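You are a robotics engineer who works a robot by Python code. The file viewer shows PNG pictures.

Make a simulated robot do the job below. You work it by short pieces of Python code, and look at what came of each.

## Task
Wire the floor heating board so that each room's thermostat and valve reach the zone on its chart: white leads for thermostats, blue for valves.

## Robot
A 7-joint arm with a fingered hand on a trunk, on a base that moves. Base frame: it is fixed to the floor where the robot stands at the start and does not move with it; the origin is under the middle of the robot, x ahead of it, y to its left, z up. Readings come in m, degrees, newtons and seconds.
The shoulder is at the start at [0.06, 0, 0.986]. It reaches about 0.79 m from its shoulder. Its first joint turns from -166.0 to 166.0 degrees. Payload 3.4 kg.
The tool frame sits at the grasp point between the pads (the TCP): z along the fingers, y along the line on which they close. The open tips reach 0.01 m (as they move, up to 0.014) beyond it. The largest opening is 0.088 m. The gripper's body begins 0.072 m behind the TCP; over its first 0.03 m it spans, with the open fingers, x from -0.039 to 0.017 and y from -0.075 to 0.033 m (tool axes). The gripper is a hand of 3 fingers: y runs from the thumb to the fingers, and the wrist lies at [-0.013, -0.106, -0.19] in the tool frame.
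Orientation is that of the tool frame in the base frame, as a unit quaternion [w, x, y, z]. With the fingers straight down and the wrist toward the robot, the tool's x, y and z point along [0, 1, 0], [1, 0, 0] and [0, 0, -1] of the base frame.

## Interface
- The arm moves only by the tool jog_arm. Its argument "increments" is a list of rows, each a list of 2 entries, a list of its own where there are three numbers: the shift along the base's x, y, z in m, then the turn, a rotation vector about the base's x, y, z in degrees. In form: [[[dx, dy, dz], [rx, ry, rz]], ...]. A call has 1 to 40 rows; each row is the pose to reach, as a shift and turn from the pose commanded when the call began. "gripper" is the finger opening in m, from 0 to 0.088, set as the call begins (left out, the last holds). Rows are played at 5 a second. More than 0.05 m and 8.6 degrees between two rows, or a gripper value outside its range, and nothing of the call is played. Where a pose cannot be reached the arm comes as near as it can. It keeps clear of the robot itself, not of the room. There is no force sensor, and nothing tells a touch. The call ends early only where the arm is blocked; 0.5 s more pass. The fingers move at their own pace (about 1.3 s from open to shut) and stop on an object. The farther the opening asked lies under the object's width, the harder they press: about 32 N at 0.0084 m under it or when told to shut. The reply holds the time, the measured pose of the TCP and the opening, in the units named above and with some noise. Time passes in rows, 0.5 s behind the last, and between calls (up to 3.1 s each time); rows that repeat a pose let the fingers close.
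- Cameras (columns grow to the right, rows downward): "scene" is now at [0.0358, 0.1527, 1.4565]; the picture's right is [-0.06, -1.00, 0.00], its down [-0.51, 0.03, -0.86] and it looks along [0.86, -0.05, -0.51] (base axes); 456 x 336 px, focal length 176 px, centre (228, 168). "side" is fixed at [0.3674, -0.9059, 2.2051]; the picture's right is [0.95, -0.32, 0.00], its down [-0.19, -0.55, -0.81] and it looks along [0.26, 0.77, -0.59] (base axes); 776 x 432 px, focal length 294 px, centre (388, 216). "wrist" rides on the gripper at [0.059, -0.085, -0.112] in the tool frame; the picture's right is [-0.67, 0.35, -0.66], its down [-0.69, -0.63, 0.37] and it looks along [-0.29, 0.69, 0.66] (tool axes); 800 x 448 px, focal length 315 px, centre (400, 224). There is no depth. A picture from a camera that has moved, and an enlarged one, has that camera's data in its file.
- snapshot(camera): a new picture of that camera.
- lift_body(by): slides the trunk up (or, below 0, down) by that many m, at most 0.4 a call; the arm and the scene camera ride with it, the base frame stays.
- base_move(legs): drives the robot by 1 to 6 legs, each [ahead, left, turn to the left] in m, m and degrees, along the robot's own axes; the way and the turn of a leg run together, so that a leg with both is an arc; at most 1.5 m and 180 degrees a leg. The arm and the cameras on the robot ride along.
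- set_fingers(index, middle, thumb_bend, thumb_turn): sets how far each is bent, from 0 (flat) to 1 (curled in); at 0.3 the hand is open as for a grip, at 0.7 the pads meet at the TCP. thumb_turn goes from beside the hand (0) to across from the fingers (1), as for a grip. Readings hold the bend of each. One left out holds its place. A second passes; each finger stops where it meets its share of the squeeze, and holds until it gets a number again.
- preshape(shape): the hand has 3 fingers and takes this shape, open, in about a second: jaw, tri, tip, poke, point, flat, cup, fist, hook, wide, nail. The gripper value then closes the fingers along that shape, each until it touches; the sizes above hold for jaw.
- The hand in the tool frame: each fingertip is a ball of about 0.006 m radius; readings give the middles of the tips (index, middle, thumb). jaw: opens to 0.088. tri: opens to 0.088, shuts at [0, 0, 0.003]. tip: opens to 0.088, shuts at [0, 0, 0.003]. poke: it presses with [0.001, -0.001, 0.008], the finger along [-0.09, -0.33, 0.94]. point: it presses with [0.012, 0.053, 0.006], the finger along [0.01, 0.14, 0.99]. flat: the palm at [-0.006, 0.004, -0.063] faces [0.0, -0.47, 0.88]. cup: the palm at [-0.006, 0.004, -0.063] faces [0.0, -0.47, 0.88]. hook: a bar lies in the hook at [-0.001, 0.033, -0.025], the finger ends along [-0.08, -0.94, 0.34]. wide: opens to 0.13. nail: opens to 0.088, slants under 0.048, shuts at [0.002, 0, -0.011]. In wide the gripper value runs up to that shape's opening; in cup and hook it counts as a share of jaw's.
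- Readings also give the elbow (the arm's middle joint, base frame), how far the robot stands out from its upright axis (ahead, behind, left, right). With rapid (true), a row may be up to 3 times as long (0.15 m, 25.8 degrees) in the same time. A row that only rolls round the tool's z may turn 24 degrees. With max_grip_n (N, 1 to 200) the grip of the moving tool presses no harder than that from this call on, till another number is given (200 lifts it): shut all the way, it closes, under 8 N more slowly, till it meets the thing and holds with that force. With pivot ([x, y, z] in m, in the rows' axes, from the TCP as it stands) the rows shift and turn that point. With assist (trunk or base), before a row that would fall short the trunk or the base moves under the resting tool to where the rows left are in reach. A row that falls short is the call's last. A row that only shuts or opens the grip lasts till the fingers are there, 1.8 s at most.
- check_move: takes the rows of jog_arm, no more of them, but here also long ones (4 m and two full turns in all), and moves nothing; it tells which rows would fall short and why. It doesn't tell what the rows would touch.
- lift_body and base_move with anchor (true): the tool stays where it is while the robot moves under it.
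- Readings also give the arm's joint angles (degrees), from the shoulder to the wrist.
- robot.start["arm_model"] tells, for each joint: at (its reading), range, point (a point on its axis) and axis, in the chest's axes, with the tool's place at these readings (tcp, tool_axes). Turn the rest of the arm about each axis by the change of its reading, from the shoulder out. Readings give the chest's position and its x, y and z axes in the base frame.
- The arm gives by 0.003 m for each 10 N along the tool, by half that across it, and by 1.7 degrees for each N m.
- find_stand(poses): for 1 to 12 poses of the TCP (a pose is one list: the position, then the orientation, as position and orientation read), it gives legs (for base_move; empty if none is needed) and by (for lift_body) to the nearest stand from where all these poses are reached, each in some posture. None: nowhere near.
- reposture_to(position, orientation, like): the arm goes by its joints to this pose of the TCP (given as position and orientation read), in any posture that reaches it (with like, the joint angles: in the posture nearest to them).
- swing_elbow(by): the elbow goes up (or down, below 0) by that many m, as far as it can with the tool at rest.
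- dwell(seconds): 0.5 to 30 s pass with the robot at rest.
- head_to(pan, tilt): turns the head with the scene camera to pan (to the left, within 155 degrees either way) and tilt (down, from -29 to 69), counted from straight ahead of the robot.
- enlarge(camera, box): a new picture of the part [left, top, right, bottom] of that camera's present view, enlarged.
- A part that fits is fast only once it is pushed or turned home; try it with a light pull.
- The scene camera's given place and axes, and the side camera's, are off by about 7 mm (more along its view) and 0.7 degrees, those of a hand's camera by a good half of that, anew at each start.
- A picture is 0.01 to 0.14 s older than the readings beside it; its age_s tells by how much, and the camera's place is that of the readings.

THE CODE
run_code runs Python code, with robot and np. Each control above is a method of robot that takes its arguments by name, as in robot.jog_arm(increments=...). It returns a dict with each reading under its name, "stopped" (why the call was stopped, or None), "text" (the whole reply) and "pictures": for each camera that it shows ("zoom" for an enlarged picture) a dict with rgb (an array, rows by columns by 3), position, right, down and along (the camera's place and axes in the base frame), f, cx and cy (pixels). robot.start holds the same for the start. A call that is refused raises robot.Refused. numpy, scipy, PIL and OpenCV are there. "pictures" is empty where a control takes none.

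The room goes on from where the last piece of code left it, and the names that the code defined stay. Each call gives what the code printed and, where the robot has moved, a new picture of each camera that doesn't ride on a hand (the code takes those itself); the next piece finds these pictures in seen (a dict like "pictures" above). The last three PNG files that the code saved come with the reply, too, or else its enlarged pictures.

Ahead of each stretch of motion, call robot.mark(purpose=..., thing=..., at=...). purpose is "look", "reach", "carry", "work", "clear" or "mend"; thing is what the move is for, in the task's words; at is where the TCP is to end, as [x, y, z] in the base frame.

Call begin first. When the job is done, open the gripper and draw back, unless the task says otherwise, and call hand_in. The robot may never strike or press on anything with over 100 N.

Request:
begin()

```text
The code runs in /workdir/runs/start0.
time_s: 0.0
position: [0.2334, -0.3038, 1.1264]
orientation: [0.0, 0.707, 0.707, 0.0]
finger_gap: 0.0875
shape: jaw
bend: [0.3, 0.3, 0.3, 0.97]
fingertips: [[0.0045, 0.049, 0.0024], [-0.0091, 0.0496, 0.0036], [0.0, -0.0497, 0.0013]]
joint angles: [-9.7, -18.3, -70.0, 87.3, 15.1, 81.0, -62.1]
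elbow: [-0.0038, -0.0443, 1.2342]
trunk travel left (down, up): [-0.459, 0.131]
robot x, y, heading: [-0.0, 0.0036, 0.1]
stands out: [0.297, 0.245, 0.237, 0.363]
chest position: [-0.0011, 0.0002, 0.986]
chest axes: [[1.0, 0.0, 0.0009], [0.0, 1.0, -0.0001], [-0.0009, 0.0001, 1.0]]
head pan, tilt: [-3.2, 30.6]
at 0 s; pictures: scene, side
```

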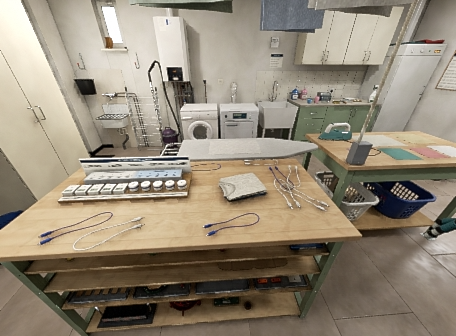

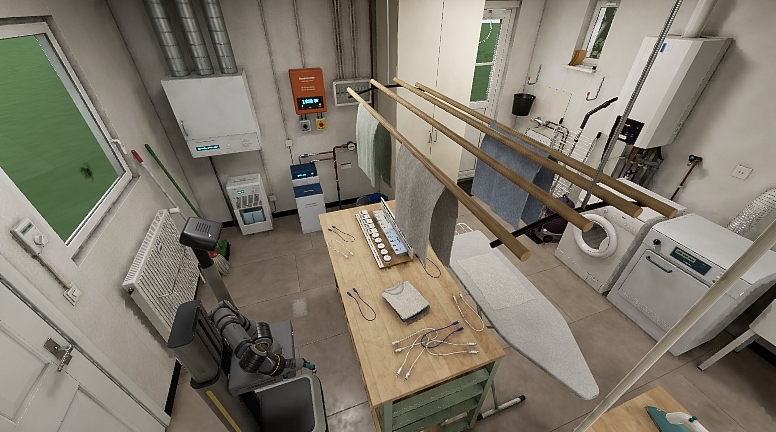

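```python
print(robot.start.keys())
print(robot.start['arm_model'])
for k,v in robot.start['pictures'].items():
    print(k,{a:b for a,b in v.items() if a!='rgb'})
from PIL import Image
r=robot.enlarge(camera='scene',box=[50,140,200,215])
print(r['text'])
Image.fromarray(r['pictures']['zoom']['rgb']).save('a.png')
r=robot.enlarge(camera='scene',box=[20,190,170,265])
Image.fromarray(r['pictures']['zoom']['rgb']).save('b.png')
r=robot.enlarge(camera='scene',box=[190,150,340,245])
Image.fromarray(r['pictures']['zoom']['rgb']).save('c.png')
```

```text
dict_keys(['stopped', 'text', 'time_s', 'position', 'orientation', 'finger_gap', 'shape', 'bend', 'fingertips', 'joint angles', 'elbow', 'trunk travel left (down, up)', 'robot x, y, heading', 'stands out', 'chest position', 'chest axes', 'head pan, tilt', 'pictures', 'arm_model'])
{'at': [-9.69, -18.34, -69.97, 87.27, 15.14, 80.97, -62.13], 'range': [[-164.0, 164.0], [-84.0, 118.0], [-147.0, 147.0], [2.0, 147.0], [-164.0, 164.0], [-115.0, 115.0], [-172.0, 172.0]], 'point': [[0.0608, -0.0001, -0.1532], [0.0609, -0.0001, 0.0003], [0.0367, -0.0042, 0.0745], [-0.0032, -0.0438, 0.2512], [0.0315, -0.1309, 0.2986], [0.1294, -0.3153, 0.3308], [0.1714, -0.3153, 0.2749]], 'axis': [[-0.0009, 0.0001, -1.0], [-0.1684, 0.9857, 0.0002], [-0.3093, -0.0531, 0.9495], [0.8217, 0.4877, 0.2949], [0.4635, -0.8729, 0.1523], [0.7065, 0.4678, 0.531], [0.6009, -0.0002, -0.7993]], 'slides': [False, False, False, False, False, False, False], 'tcp': [0.2351, -0.3027, 0.1409], 'tool_axes': [[-0.0001, 1.0, -0.0004], [1.0, 0.0001, -0.0011], [-0.0011, -0.0004, -1.0]]}
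scene {'position': array([0.0358, 0.1527, 1.4565]), 'right': array([-0.0566, -0.9984,  0.    ]), 'down': array([-0.5068,  0.0287, -0.8616]), 'along': array([ 0.8602, -0.0488, -0.5076]), 'f': 176.1, 'cx': 228.0, 'cy': 168.0, 'age_s': 0.048}
wrist {'position': array([ 0.1478, -0.243 ,  1.2378]), 'right': array([ 0.347 , -0.6698,  0.6565]), 'down': array([-0.6287, -0.6855, -0.3671]), 'along': array([ 0.696 , -0.2853, -0.659 ]), 'f': 314.9, 'cx': 400.0, 'cy': 224.0, 'age_s': 0.032}
side {'position': array([ 0.3674, -0.9059,  2.2051]), 'right': array([ 0.9474, -0.32  ,  0.    ]), 'down': array([-0.1873, -0.5547, -0.8107]), 'along': array([ 0.2594,  0.7681, -0.5854]), 'f': 294.5, 'cx': 388.0, 'cy': 216.0, 'age_s': 0.052}
3.04 times; it has an f, cx and cy of its own
at 0 s; pictures: a.png, b.png, c.png
```

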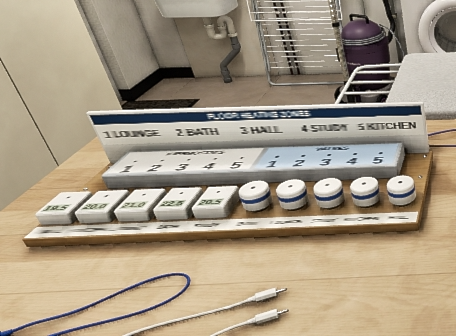

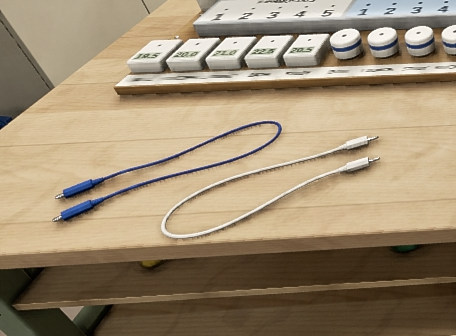

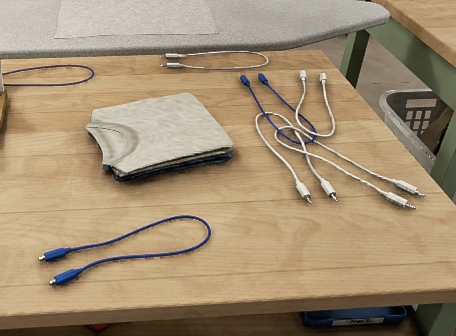

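```python
def zoom(cam,box,name,scale=2):
    r=robot.enlarge(camera=cam,box=box)
    p=r['pictures']['zoom']
    im=Image.fromarray(p['rgb'])
    if scale!=1: im=im.resize((im.width*scale,im.height*scale),Image.LANCZOS)
    im.save(name)
    return p
p=zoom('scene',[55,152,131,208],'a.png')
p=zoom('scene',[120,150,196,206],'b.png')
p=zoom('side',[310,190,510,390],'c.png')
print(p['rgb'].shape)
```

```text
(432, 776, 3)
at 0 s; pictures: a.png, b.png, c.png
```

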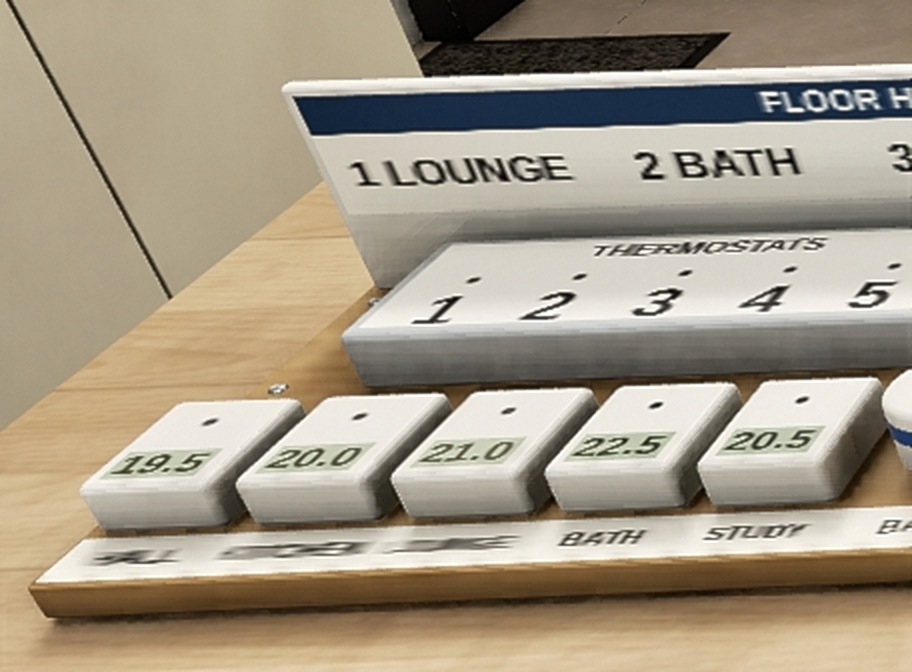

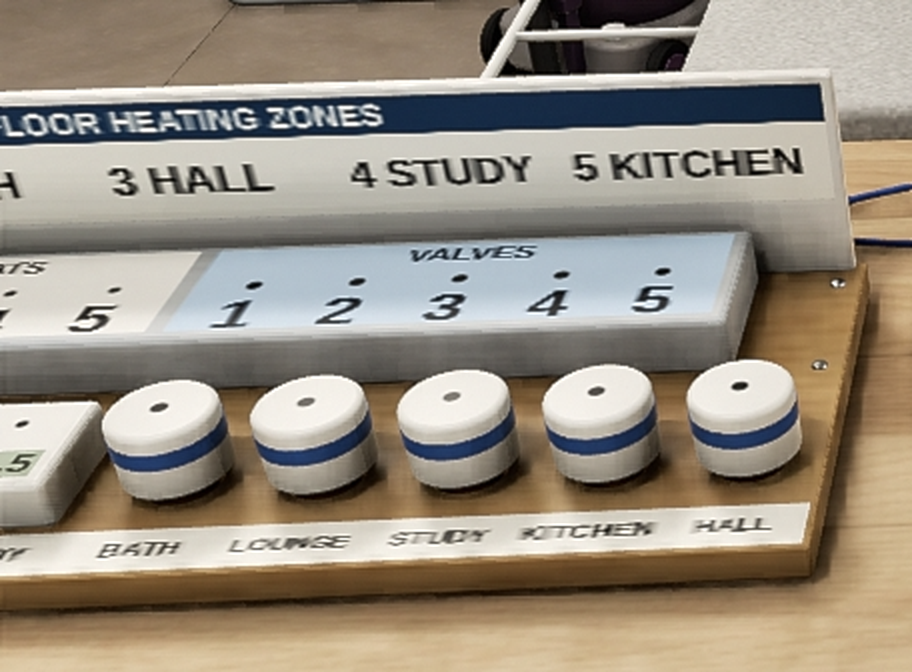

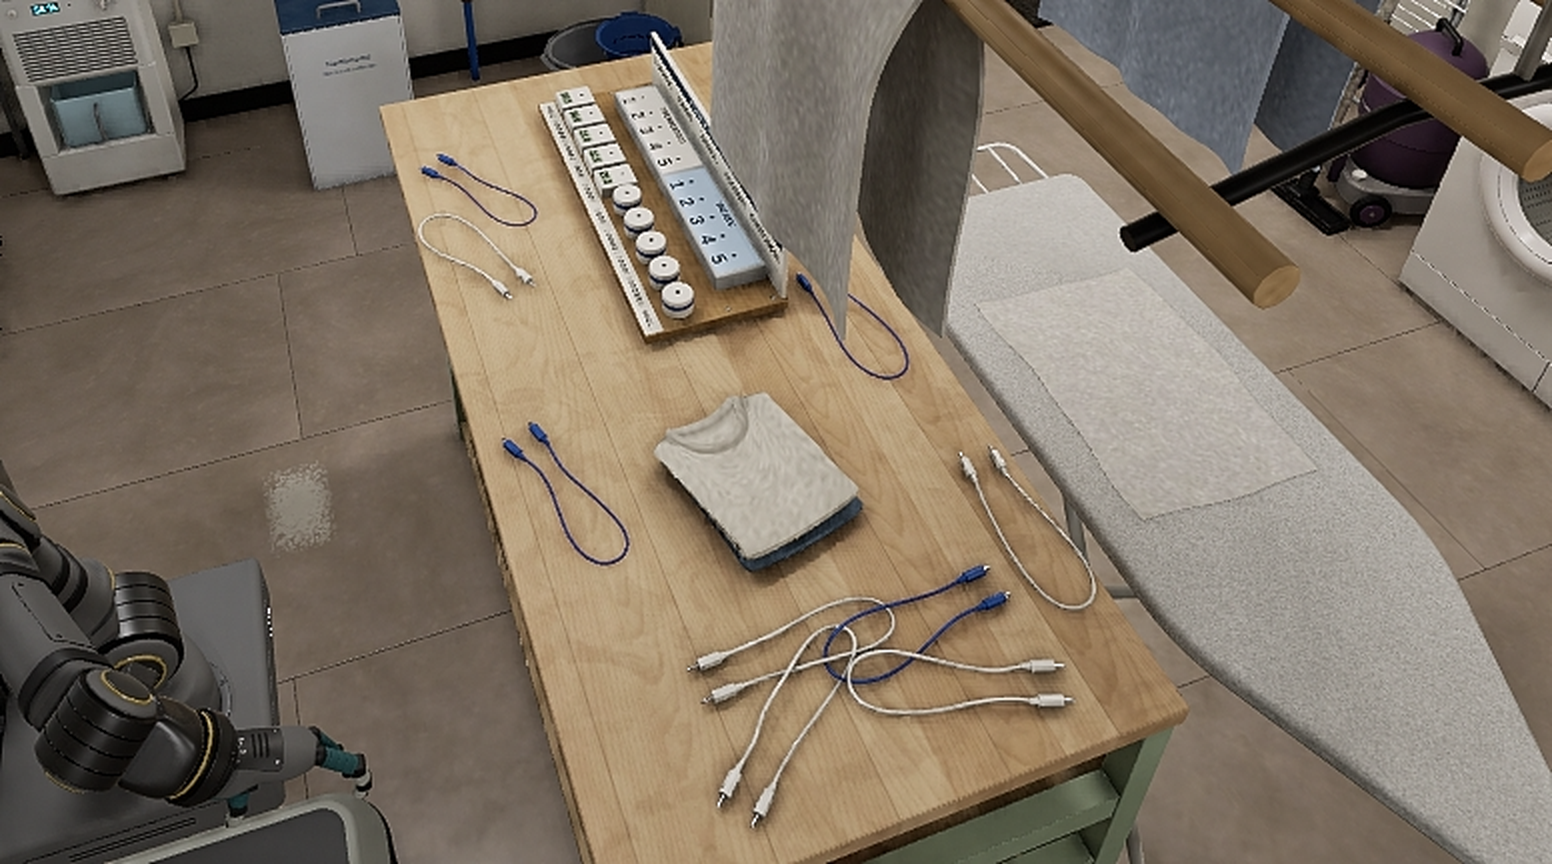

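```python
S0=robot.start['pictures']
pa=zoom('side',[320,195,450,267],'a.png')
pb=zoom('side',[380,290,510,385],'b.png')
pc=zoom('scene',[160,130,236,186],'c.png')
for p in (pa,pb,pc): print({a:b for a,b in p.items() if a!='rgb'})
```

```text
{'position': array([ 0.3674, -0.9059,  2.2051]), 'right': array([ 0.9474, -0.32  ,  0.    ]), 'down': array([-0.1873, -0.5547, -0.8107]), 'along': array([ 0.2594,  0.7681, -0.5854]), 'f': 1757.8, 'cx': 405.9, 'cy': 126.5, 'age_s': 0.052}
{'position': array([ 0.3674, -0.9059,  2.2051]), 'right': array([ 0.9474, -0.32  ,  0.    ]), 'down': array([-0.1873, -0.5547, -0.8107]), 'along': array([ 0.2594,  0.7681, -0.5854]), 'f': 1339.1, 'cx': 128.8, 'cy': -336.5, 'age_s': 0.052}
{'position': array([0.0358, 0.1527, 1.4565]), 'right': array([-0.0566, -0.9984,  0.    ]), 'down': array([-0.5068,  0.0287, -0.8616]), 'along': array([ 0.8602, -0.0488, -0.5076]), 'f': 1056.3, 'cx': 408.0, 'cy': 228.0, 'age_s': 0.048}
at 0 s; pictures: a.png, b.png, c.png
```

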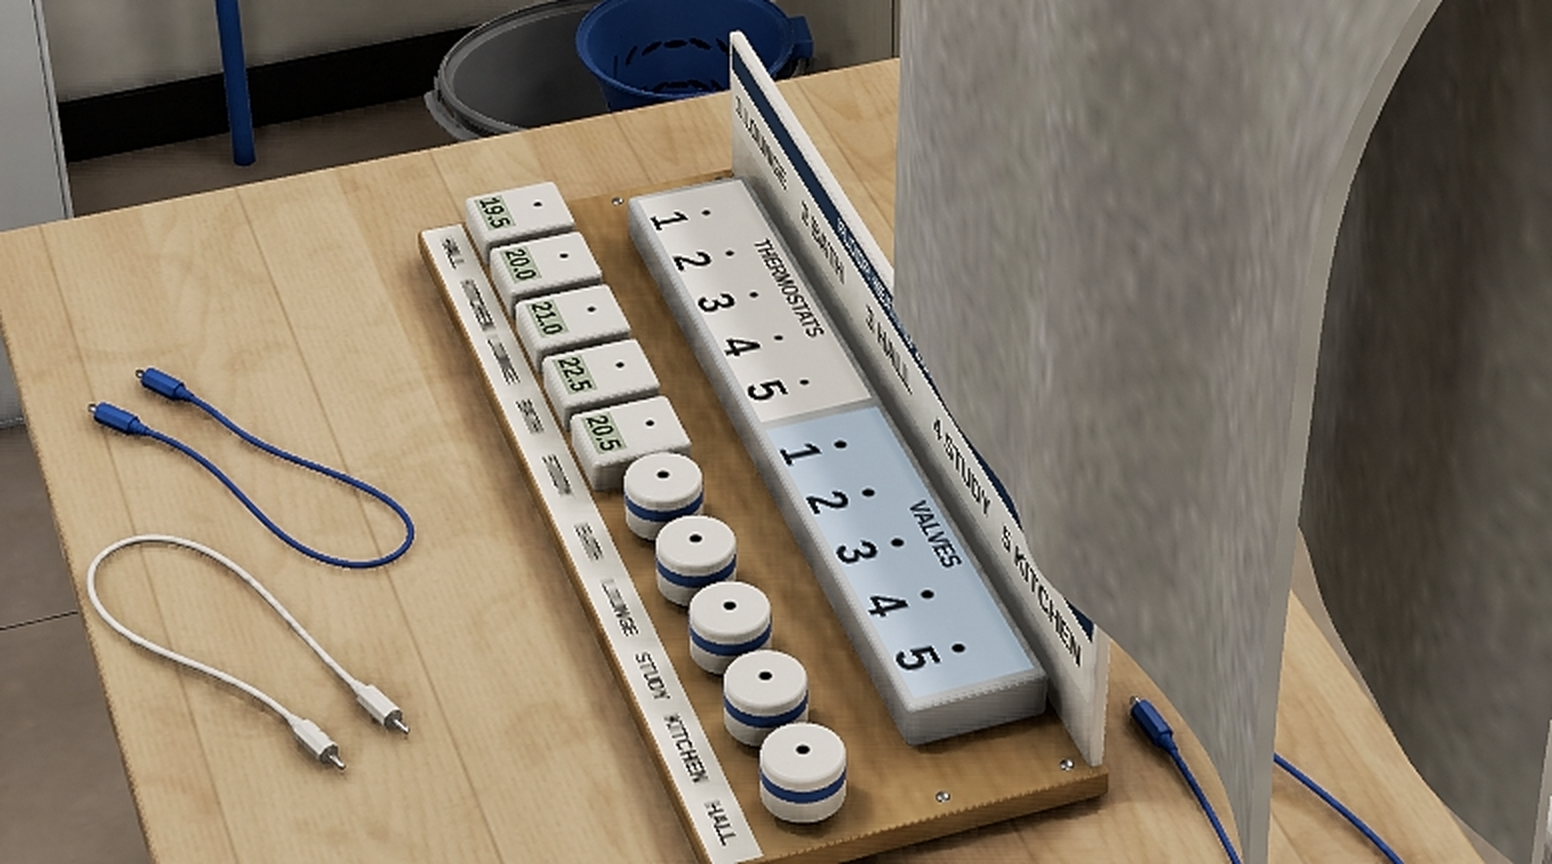

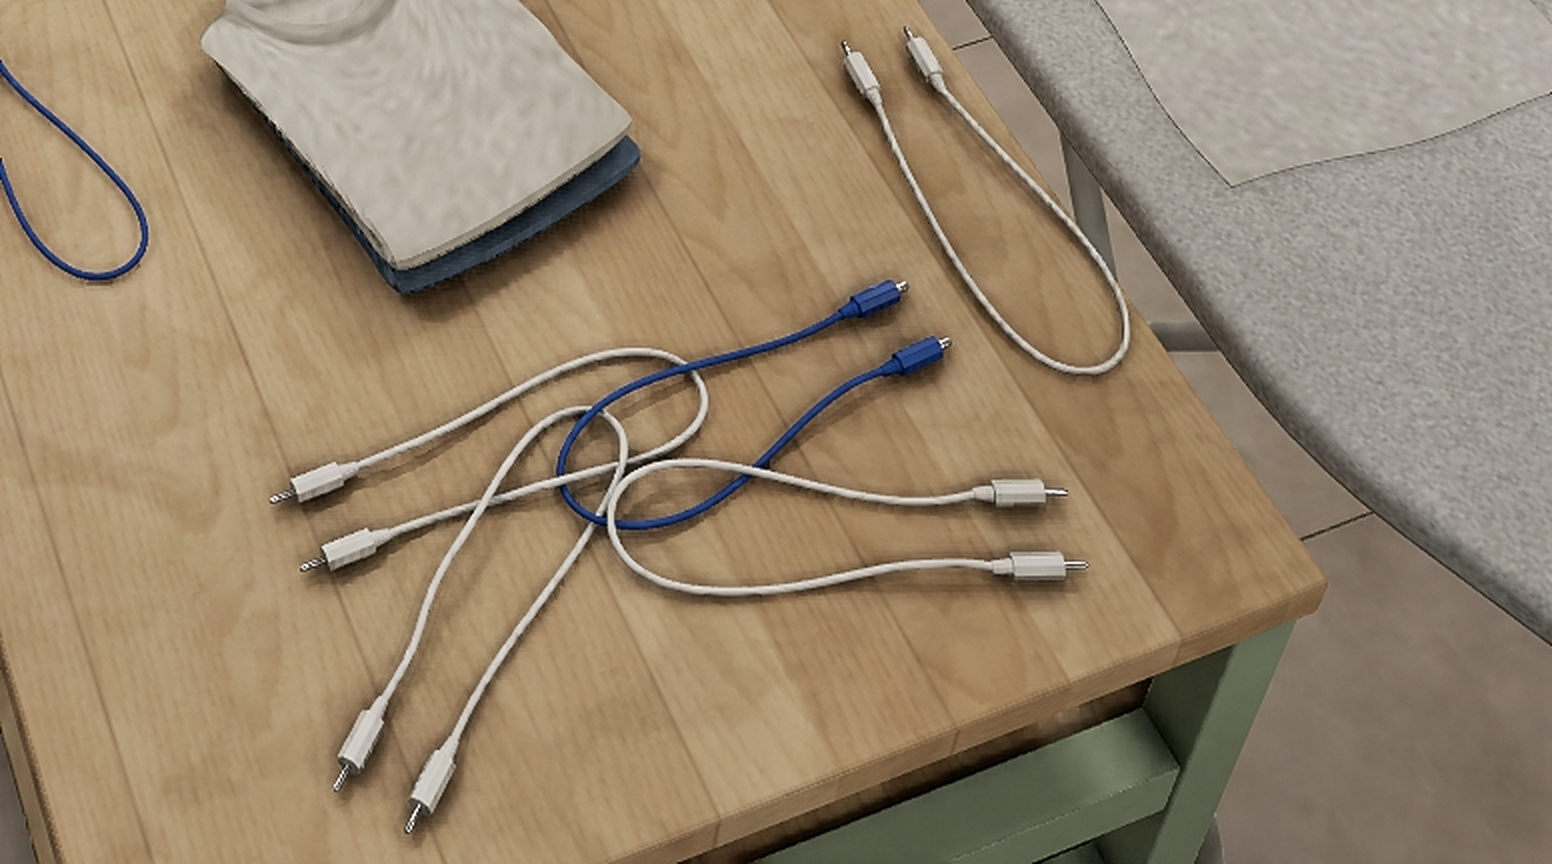

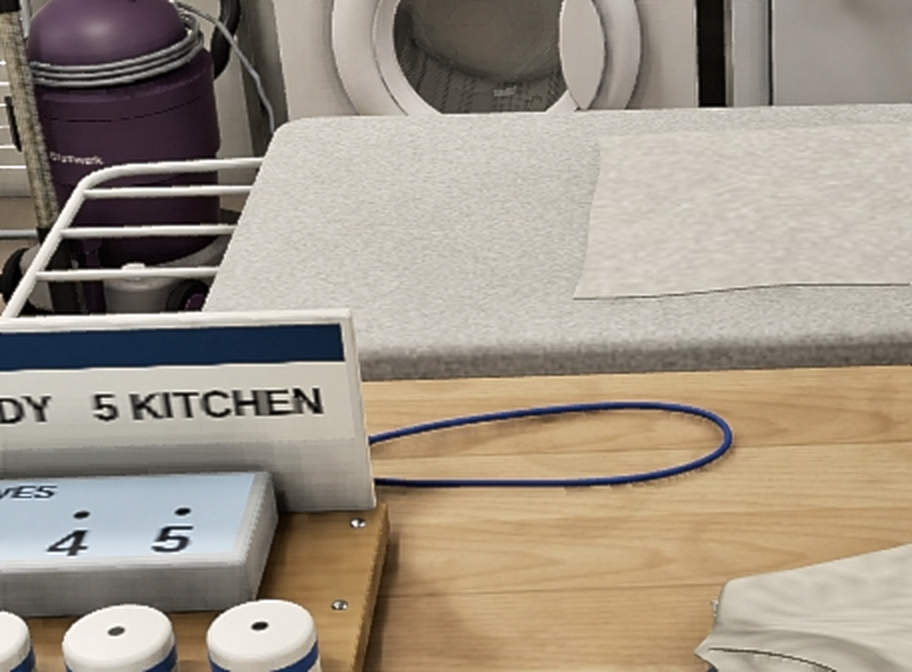

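```python
np.set_printoptions(precision=4,suppress=True,linewidth=160)
def ray(p,u,v):
    d=np.array(p['along'])+np.array(p['right'])*(u-p['cx'])/p['f']+np.array(p['down'])*(v-p['cy'])/p['f']
    return np.array(p['position']),d/np.linalg.norm(d)
def proj(p,X):
    d=np.array(X)-p['position']
    z=d@p['along']
    return np.array([p['cx']+p['f']*(d@p['right'])/z,p['cy']+p['f']*(d@p['down'])/z]).T
def tri(rays):
    A=np.zeros((3,3));b=np.zeros(3)
    for o,d in rays:
        M=np.eye(3)-np.outer(d,d);A+=M;b+=M@o
    X=np.linalg.solve(A,b)
    return X,[np.linalg.norm((np.eye(3)-np.outer(d,d))@(X-o)) for o,d in rays]
def onz(p,u,v,z):
    o,d=ray(p,u,v);return o+d*(z-o[2])/d[2]
s1=zoom('scene',[55,152,131,208],'t.png');s2=zoom('scene',[120,150,196,206],'t.png')
T_sc=[(209,422),(360,416),(508,411),(656,405),(801,400)]
ZT_sc=[(473,280),(579,276),(685,273),(790,270),(894,266)]
V_sc=[(159,407),(305,402),(451,397),(596,391),(739,386)]
ZV_sc=[(254,285),(357,282),(459,278),(561,275),(663,271)]
T_sd=[(537,204),(564,256),(591,309),(620,365),(650,423)]
ZT_sd=[(706,212),(729,253),(753,295),(778,338),(804,382)]
V_sd=[(663,474),(695,538),(729,605),(765,675),(802,749)]
ZV_sd=[(840,444),(868,492),(897,542),(927,594),(958,648)]
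for nm,a,b,s in (('T',T_sc,T_sd,s1),('ZT',ZT_sc,ZT_sd,s1),('V',V_sc,V_sd,s2),('ZV',ZV_sc,ZV_sd,s2)):
    for i in range(5):
        X,e=tri([ray(s,a[i][0]/2,a[i][1]/2),ray(pa,b[i][0]/2,b[i][1]/2)])
        print(nm,i+1,X,np.round(e,4))
sc=S0['scene'];sd=S0['side']
for nm,a,b in (('front right corner',(361,235),(376.5,402)),('back right',(303,162),(504.5,353)),):
    print(nm,tri([ray(sc,*a),ray(sd,*b)]))
```

```text
T 1 [0.7875 0.8862 0.9249] [0.0036 0.0036]
T 2 [0.7891 0.8269 0.9242] [0.0036 0.0036]
T 3 [0.7901 0.7682 0.9239] [0.0032 0.0032]
T 4 [0.7915 0.7088 0.9236] [0.003 0.003]
T 5 [0.7929 0.6503 0.9229] [0.0028 0.0028]
ZT 1 [0.884  0.8336 0.9313] [0.0031 0.0031]
ZT 2 [0.8845 0.7872 0.9313] [0.0032 0.0032]
ZT 3 [0.8853 0.741  0.9309] [0.003 0.003]
ZT 4 [0.8864 0.6951 0.9304] [0.0027 0.0027]
ZT 5 [0.8875 0.6491 0.9303] [0.0025 0.0025]
V 1 [0.7818 0.5852 0.9374] [0.0023 0.0023]
V 2 [0.7826 0.526  0.9372] [0.0021 0.0021]
V 3 [0.7836 0.4663 0.937 ] [0.0016 0.0016]
V 4 [0.7846 0.4065 0.9373] [0.0013 0.0013]
V 5 [0.7853 0.3469 0.9373] [0.001 0.001]
ZV 1 [0.8885 0.5865 0.9305] [0.0021 0.0021]
ZV 2 [0.8894 0.5404 0.9302] [0.0018 0.0018]
ZV 3 [0.8903 0.4941 0.9302] [0.0017 0.0017]
ZV 4 [0.8911 0.4477 0.93  ] [0.0015 0.0015]
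ZV 5 [0.8915 0.4007 0.9303] [0.0013 0.0013]
front right corner (array([ 0.4816, -0.3926,  0.8786]), [np.float64(0.013006082264445044), np.float64(0.013006082264445176)])
back right (array([ 1.0851, -0.4059,  0.8947]), [np.float64(0.028703348044304747), np.float64(0.028703348044304855)])
at 0 s; pictures: t.png
```

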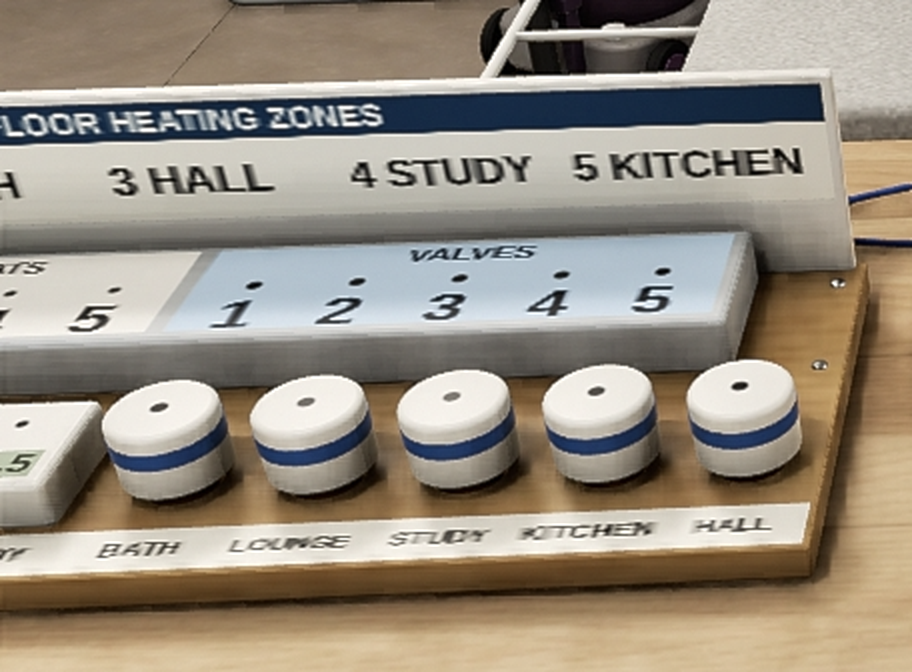

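```python
q1=zoom('scene',[30,200,106,256],'a.png')
q2=zoom('scene',[95,200,171,256],'b.png')
q3=zoom('scene',[190,195,266,251],'c.png')
```

```text
at 0 s; pictures: a.png, b.png, c.png
```

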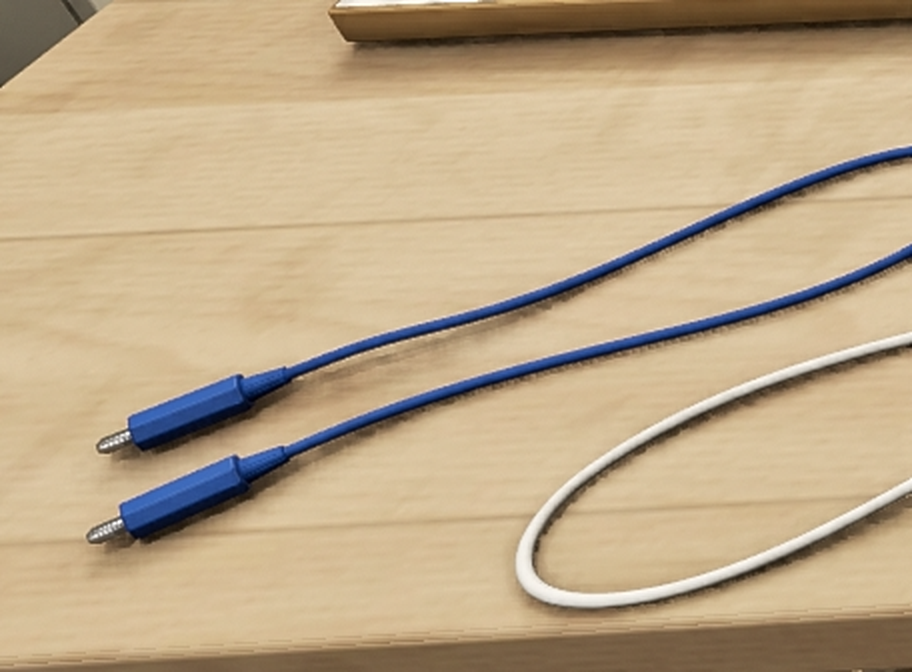

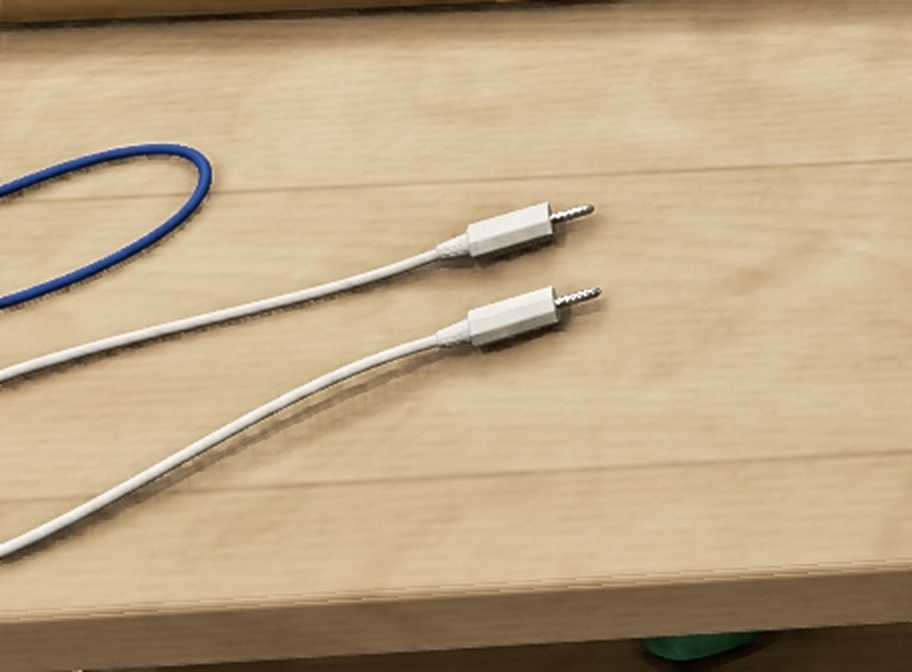

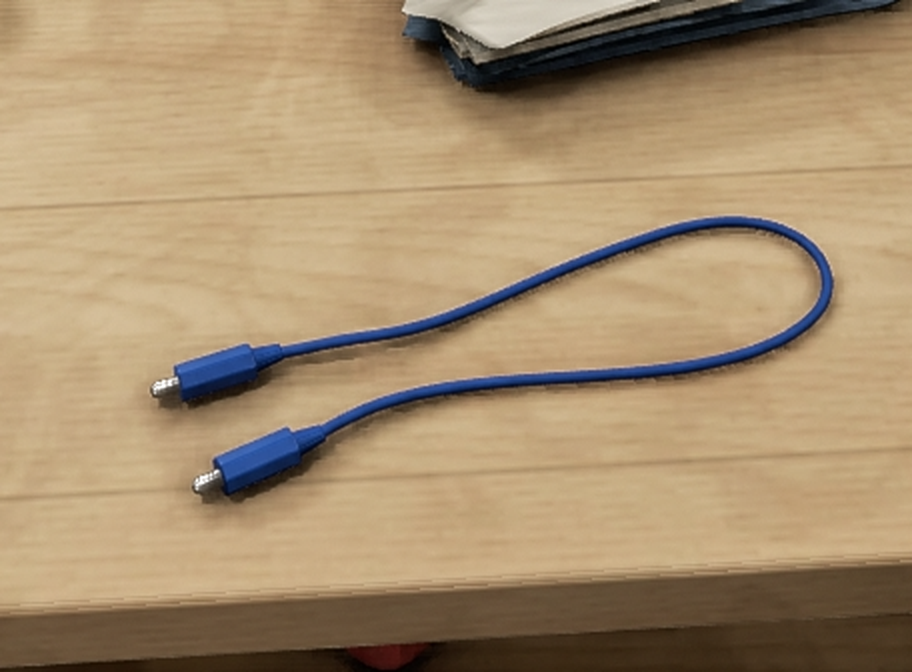

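```python
q4=zoom('scene',[262,158,338,214],'a.png')
q5=zoom('scene',[215,140,291,196],'b.png')
q6=zoom('side',[320,255,450,327],'c.png')
```

```text
at 0 s; pictures: a.png, b.png, c.png
```

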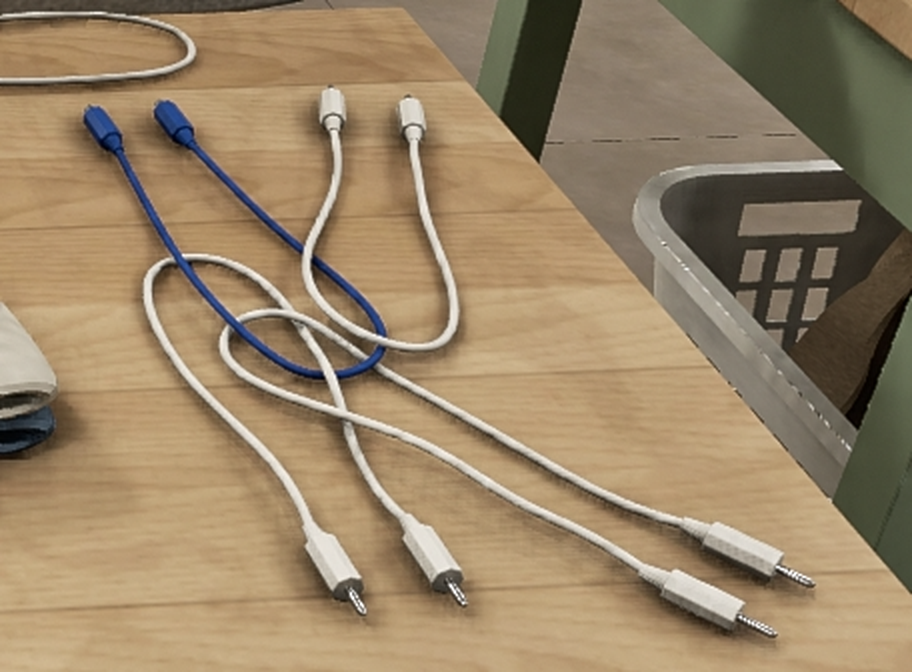

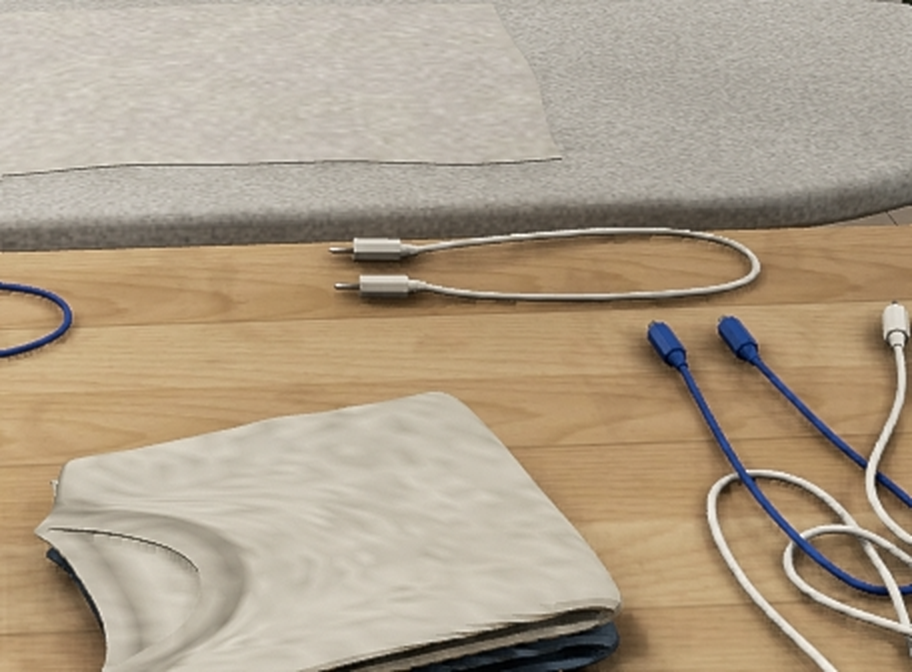

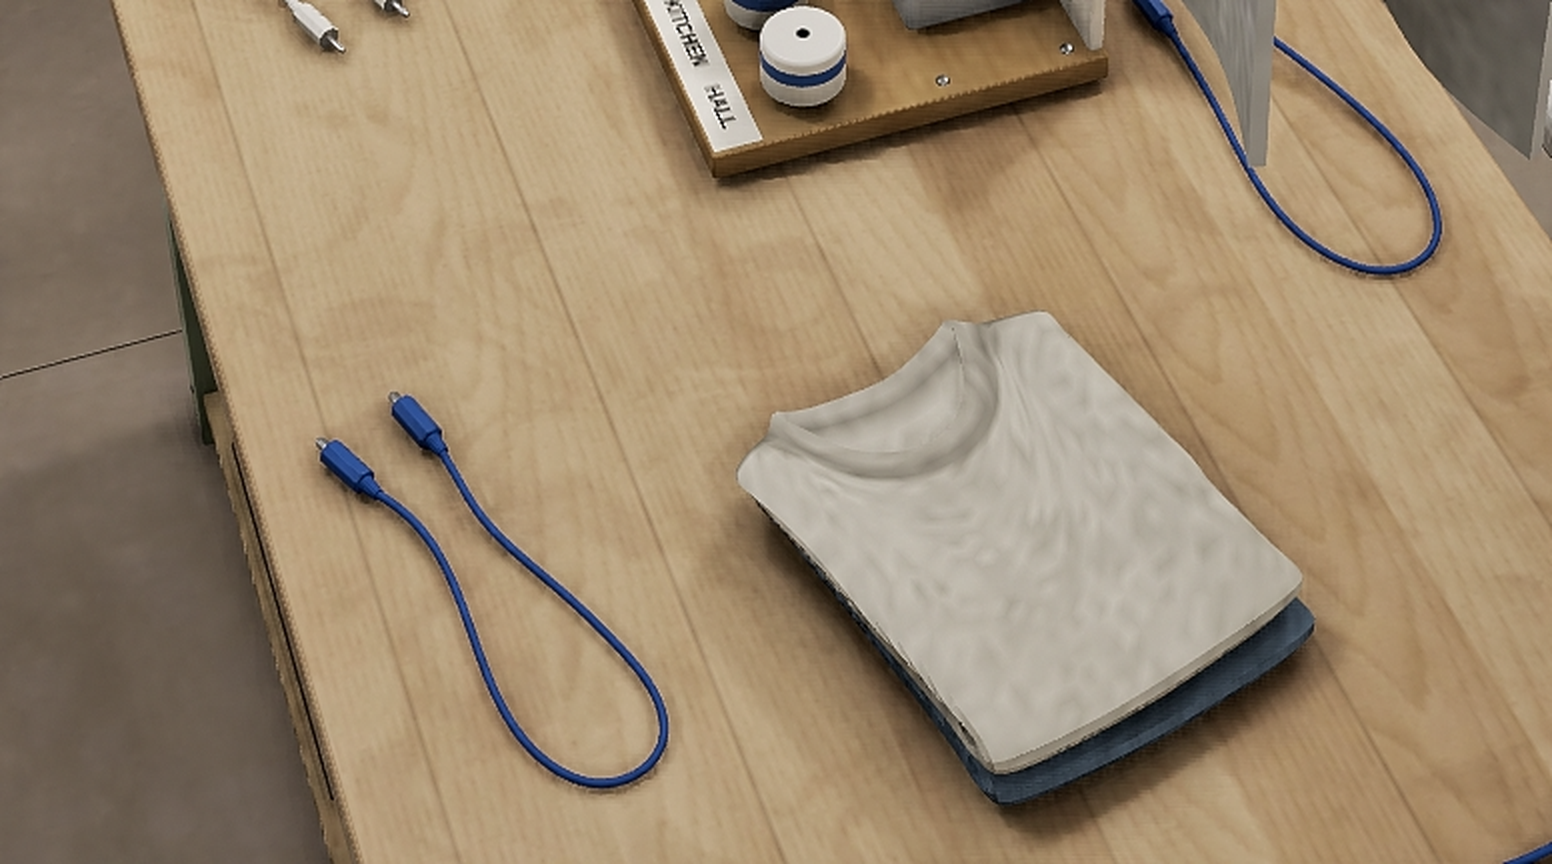

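```python
def T2(p,a,q,b): 
    X,e=tri([ray(p,a[0]/2,a[1]/2),ray(q,b[0]/2,b[1]/2)]);return X,round(e[0],4)
L={
'BM_A tip':T2(q3,(150,390),q6,(392,394)),'BM_A boot':T2(q3,(283,352),q6,(443,452)),
'BM_B tip':T2(q3,(193,488),q6,(320,440)),'BM_B boot':T2(q3,(325,432),q6,(381,494)),
'WF_A tip':T2(q2,(593,208),pa,(408,734)),'WF_A boot':T2(q2,(438,254),pa,(354,683)),
'WF_B tip':T2(q2,(601,291),pa,(343,768)),'WF_B boot':T2(q2,(438,341),pa,(288,716)),
'BL_A tip':T2(q1,(97,447),pa,(137,371)),'BL_A boot':T2(q1,(290,373),pa,(192,398)),
'BL_B tip':T2(q1,(87,538),pa,(90,406)),'BL_B boot':T2(q1,(288,452),pa,(146,432)),
'WP1_A tip':T2(q4,(364,613),pb,(271,499)),'WP1_B tip':T2(q4,(464,604),pb,(302,569)),
'WP2_A tip':T2(q4,(776,634),pb,(336,791)),'WP2_B tip':T2(q4,(814,585),pb,(407,832)),
'WP3_A tip':T2(q4,(330,85),pb,(1068,492)),'WP3_B tip':T2(q4,(408,95),pb,(1087,565)),
'BP_A tip':T2(q4,(89,106),pb,(907,286)),'BP_B tip':T2(q4,(160,100),pb,(950,342)),
'WB_A tip':T2(q5,(335,287),pb,(844,42)),'WB_B tip':T2(q5,(329,250),pb,(907,28)),
}
for k,v in L.items(): print(k,v)
z=0.888
def seg(p,pts,z): 
    P=[onz(p,u/2,v/2,z) for u,v in pts]; return [round(np.linalg.norm(P[i+1]-P[i]),4) for i in range(len(P)-1)]
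print(seg(q2,[(593,208),(551,218),(470,241),(438,254)],z))
print(seg(q3,[(150,390),(178,382),(251,360),(283,352)],z))
print(seg(q3,[(150,390),(178,382),(251,360),(283,352)],z))
print('width',seg(pb,[(1020,480),(1020,506)],z), 1/1339*np.linalg.norm(np.array([0.95,-0.3,.888])-pb['position'])*13)
print('lead len',sum(seg(q3,[(283,352),(400,330),(480,305),(600,255),(700,222),(760,222),(810,245),(828,285),(805,325),(750,355),(670,372),(560,378),(440,387),(380,403),(325,432)],z)))
# table corners
for uv in [(361,235),(303,162)]: print(onz(sc,*uv,0.88))
for uv in [(1327/2,582/2)]: print(onz(pb,*uv,0.88))
for uv in [(0,319/2),(0,232/2),(147/2,860/2),(897/2,58/2)]: print(onz(pa,*uv,0.88))
print('chart top L',T2(s1,(287,88),pa,(735,33)))
print('board corner',T2(s2,(812,575),q6,(717,177)),T2(s2,(866,267),q6,(1108,57)))
```

```text
BM_A tip (array([0.5375, 0.2286, 0.8814]), np.float64(0.0002))
BM_A boot (array([0.5514, 0.1841, 0.8829]), np.float64(0.001))
BM_B tip (array([0.4985, 0.2125, 0.8801]), np.float64(0.0006))
BM_B boot (array([0.518 , 0.17  , 0.8817]), np.float64(0.0014))
WF_A tip (array([0.6061, 0.4834, 0.8808]), np.float64(0.0022))
WF_A boot (array([0.5868, 0.5306, 0.8817]), np.float64(0.0016))
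WF_B tip (array([0.5667, 0.4675, 0.8814]), np.float64(0.0015))
WF_B boot (array([0.5467, 0.5143, 0.8831]), np.float64(0.0012))
BL_A tip (array([0.5219, 0.8507, 0.883 ]), np.float64(0.004))
BL_A boot (array([0.5491, 0.813 , 0.8827]), np.float64(0.0036))
BL_B tip (array([0.4891, 0.8277, 0.881 ]), np.float64(0.0039))
BL_B boot (array([0.5169, 0.7893, 0.8826]), np.float64(0.0037))
WP1_A tip (array([ 0.6202, -0.1738,  0.8862]), np.float64(0.0034))
WP1_B tip (array([ 0.6231, -0.2144,  0.8856]), np.float64(0.0032))
WP2_A tip (array([ 0.6009, -0.3245,  0.8864]), np.float64(0.004))
WP2_B tip (array([ 0.6259, -0.3533,  0.8867]), np.float64(0.0043))
WP3_A tip (array([ 1.0168, -0.3049,  0.8889]), np.float64(0.0028))
WP3_B tip (array([ 1.0037, -0.3429,  0.8891]), np.float64(0.0031))
BP_A tip (array([ 1.0004, -0.168 ,  0.8887]), np.float64(0.0017))
BP_B tip (array([ 1.0044, -0.2074,  0.8892]), np.float64(0.0022))
WB_A tip (array([ 1.0515, -0.0033,  0.8867]), np.float64(0.0015))
WB_B tip (array([ 1.094 , -0.0057,  0.8868]), np.float64(0.0011))
[np.float64(0.0139), np.float64(0.0263), np.float64(0.0104)]
[np.float64(0.0097), np.float64(0.0257), np.float64(0.0113)]
[np.float64(0.0097), np.float64(0.0257), np.float64(0.0113)]
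width [np.float64(0.0149)] 0.015169541681136003
lead len 0.42010000000000003
[ 0.4668 -0.3938  0.88  ]
[ 1.0645 -0.4199  0.88  ]
[ 1.1223 -0.3837  0.88  ]
[0.4493 0.9287 0.88  ]
[0.4627 1.0235 0.88  ]
[0.4549 0.4328 0.88  ]
[1.0852 1.0338 0.88  ]
chart top L (array([0.9287, 0.9117, 1.0088]), np.float64(0.0032))
board corner (array([0.7284, 0.3152, 0.8807]), np.float64(0.0003)) (array([0.9453, 0.3166, 0.897 ]), np.float64(0.0004))
at 0 s; pictures: none, as the robot has not moved
```

```python
zoom('side',[110,210,390,432],'a.png')
zoom('side',[270,130,470,242],'b.png')
Image.fromarray(S0['wrist']['rgb']).save('c.png')
```

```text
at 0 s; pictures: a.png, b.png, c.png
```

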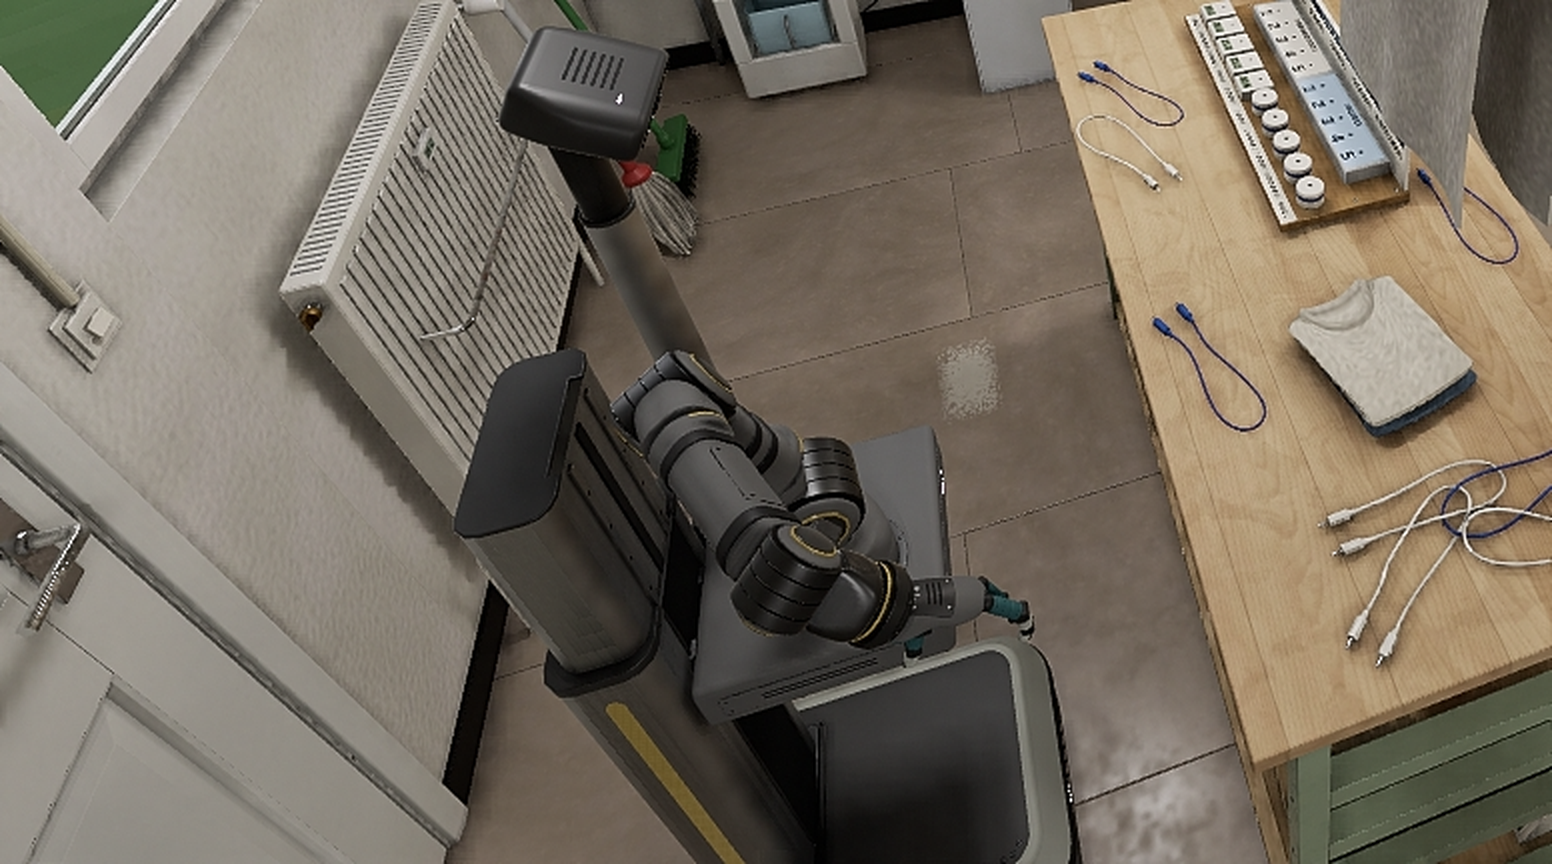

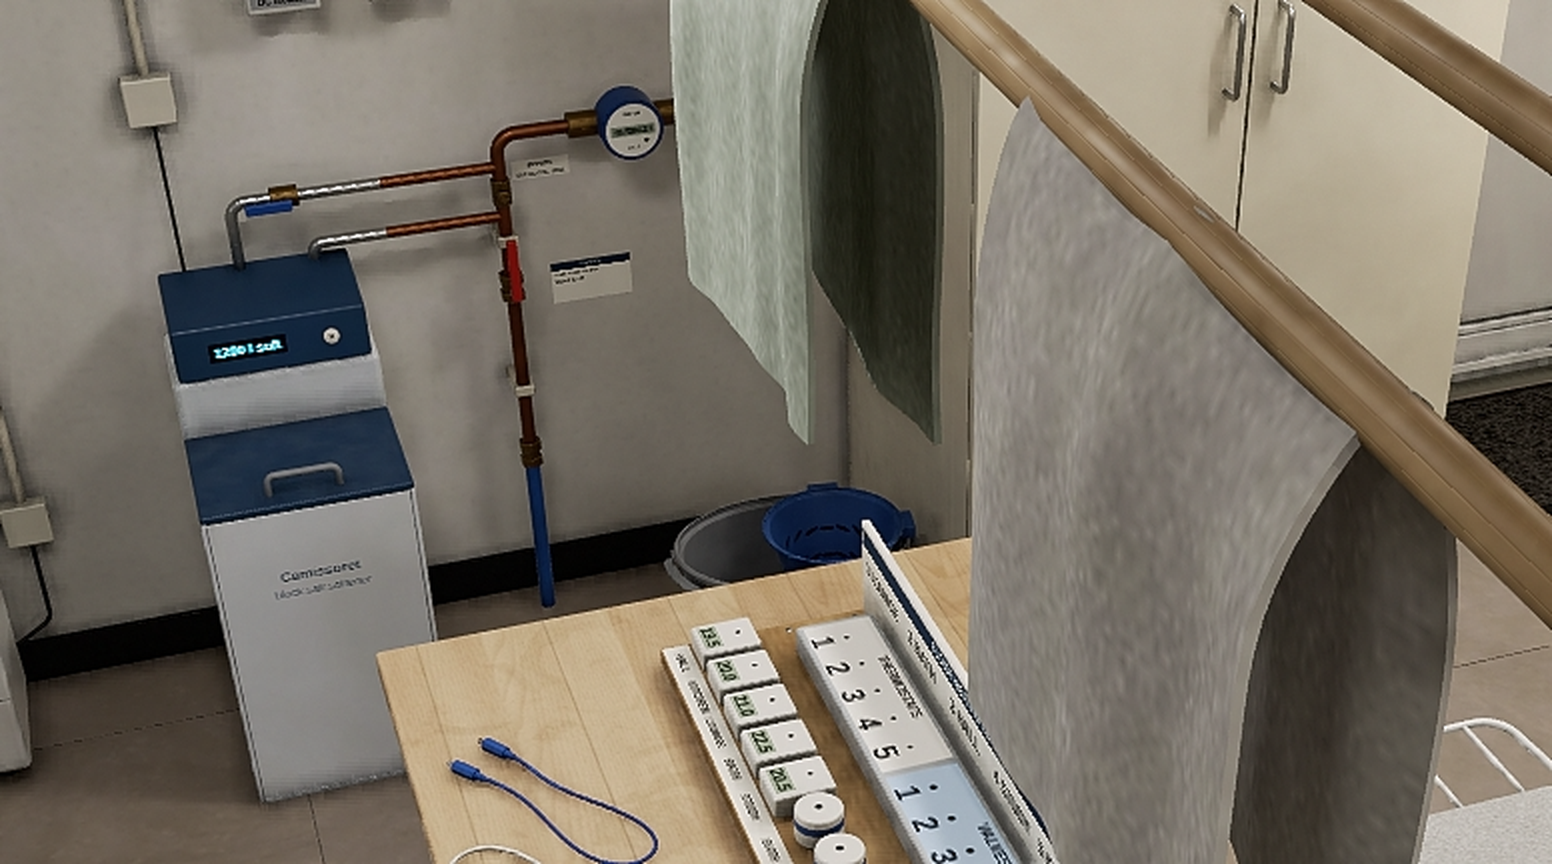

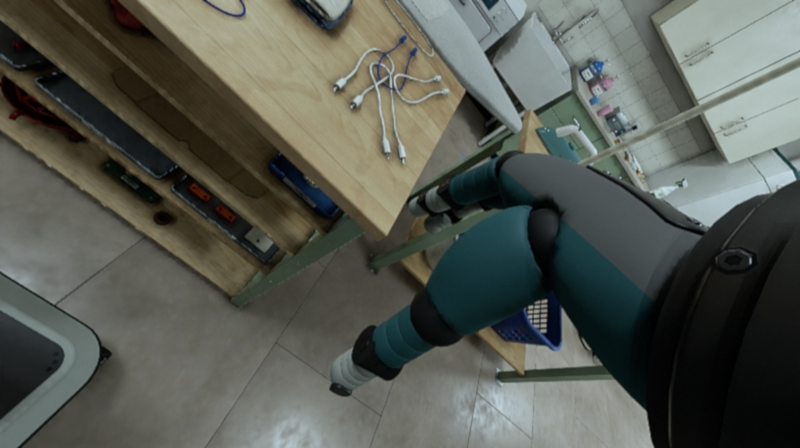

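```python
zoom('scene',[0,230,180,336],'a.png')
zoom('scene',[170,230,350,336],'b.png')
zoom('scene',[280,110,456,280],'c.png')
```

```text
at 0 s; pictures: a.png, b.png, c.png
```

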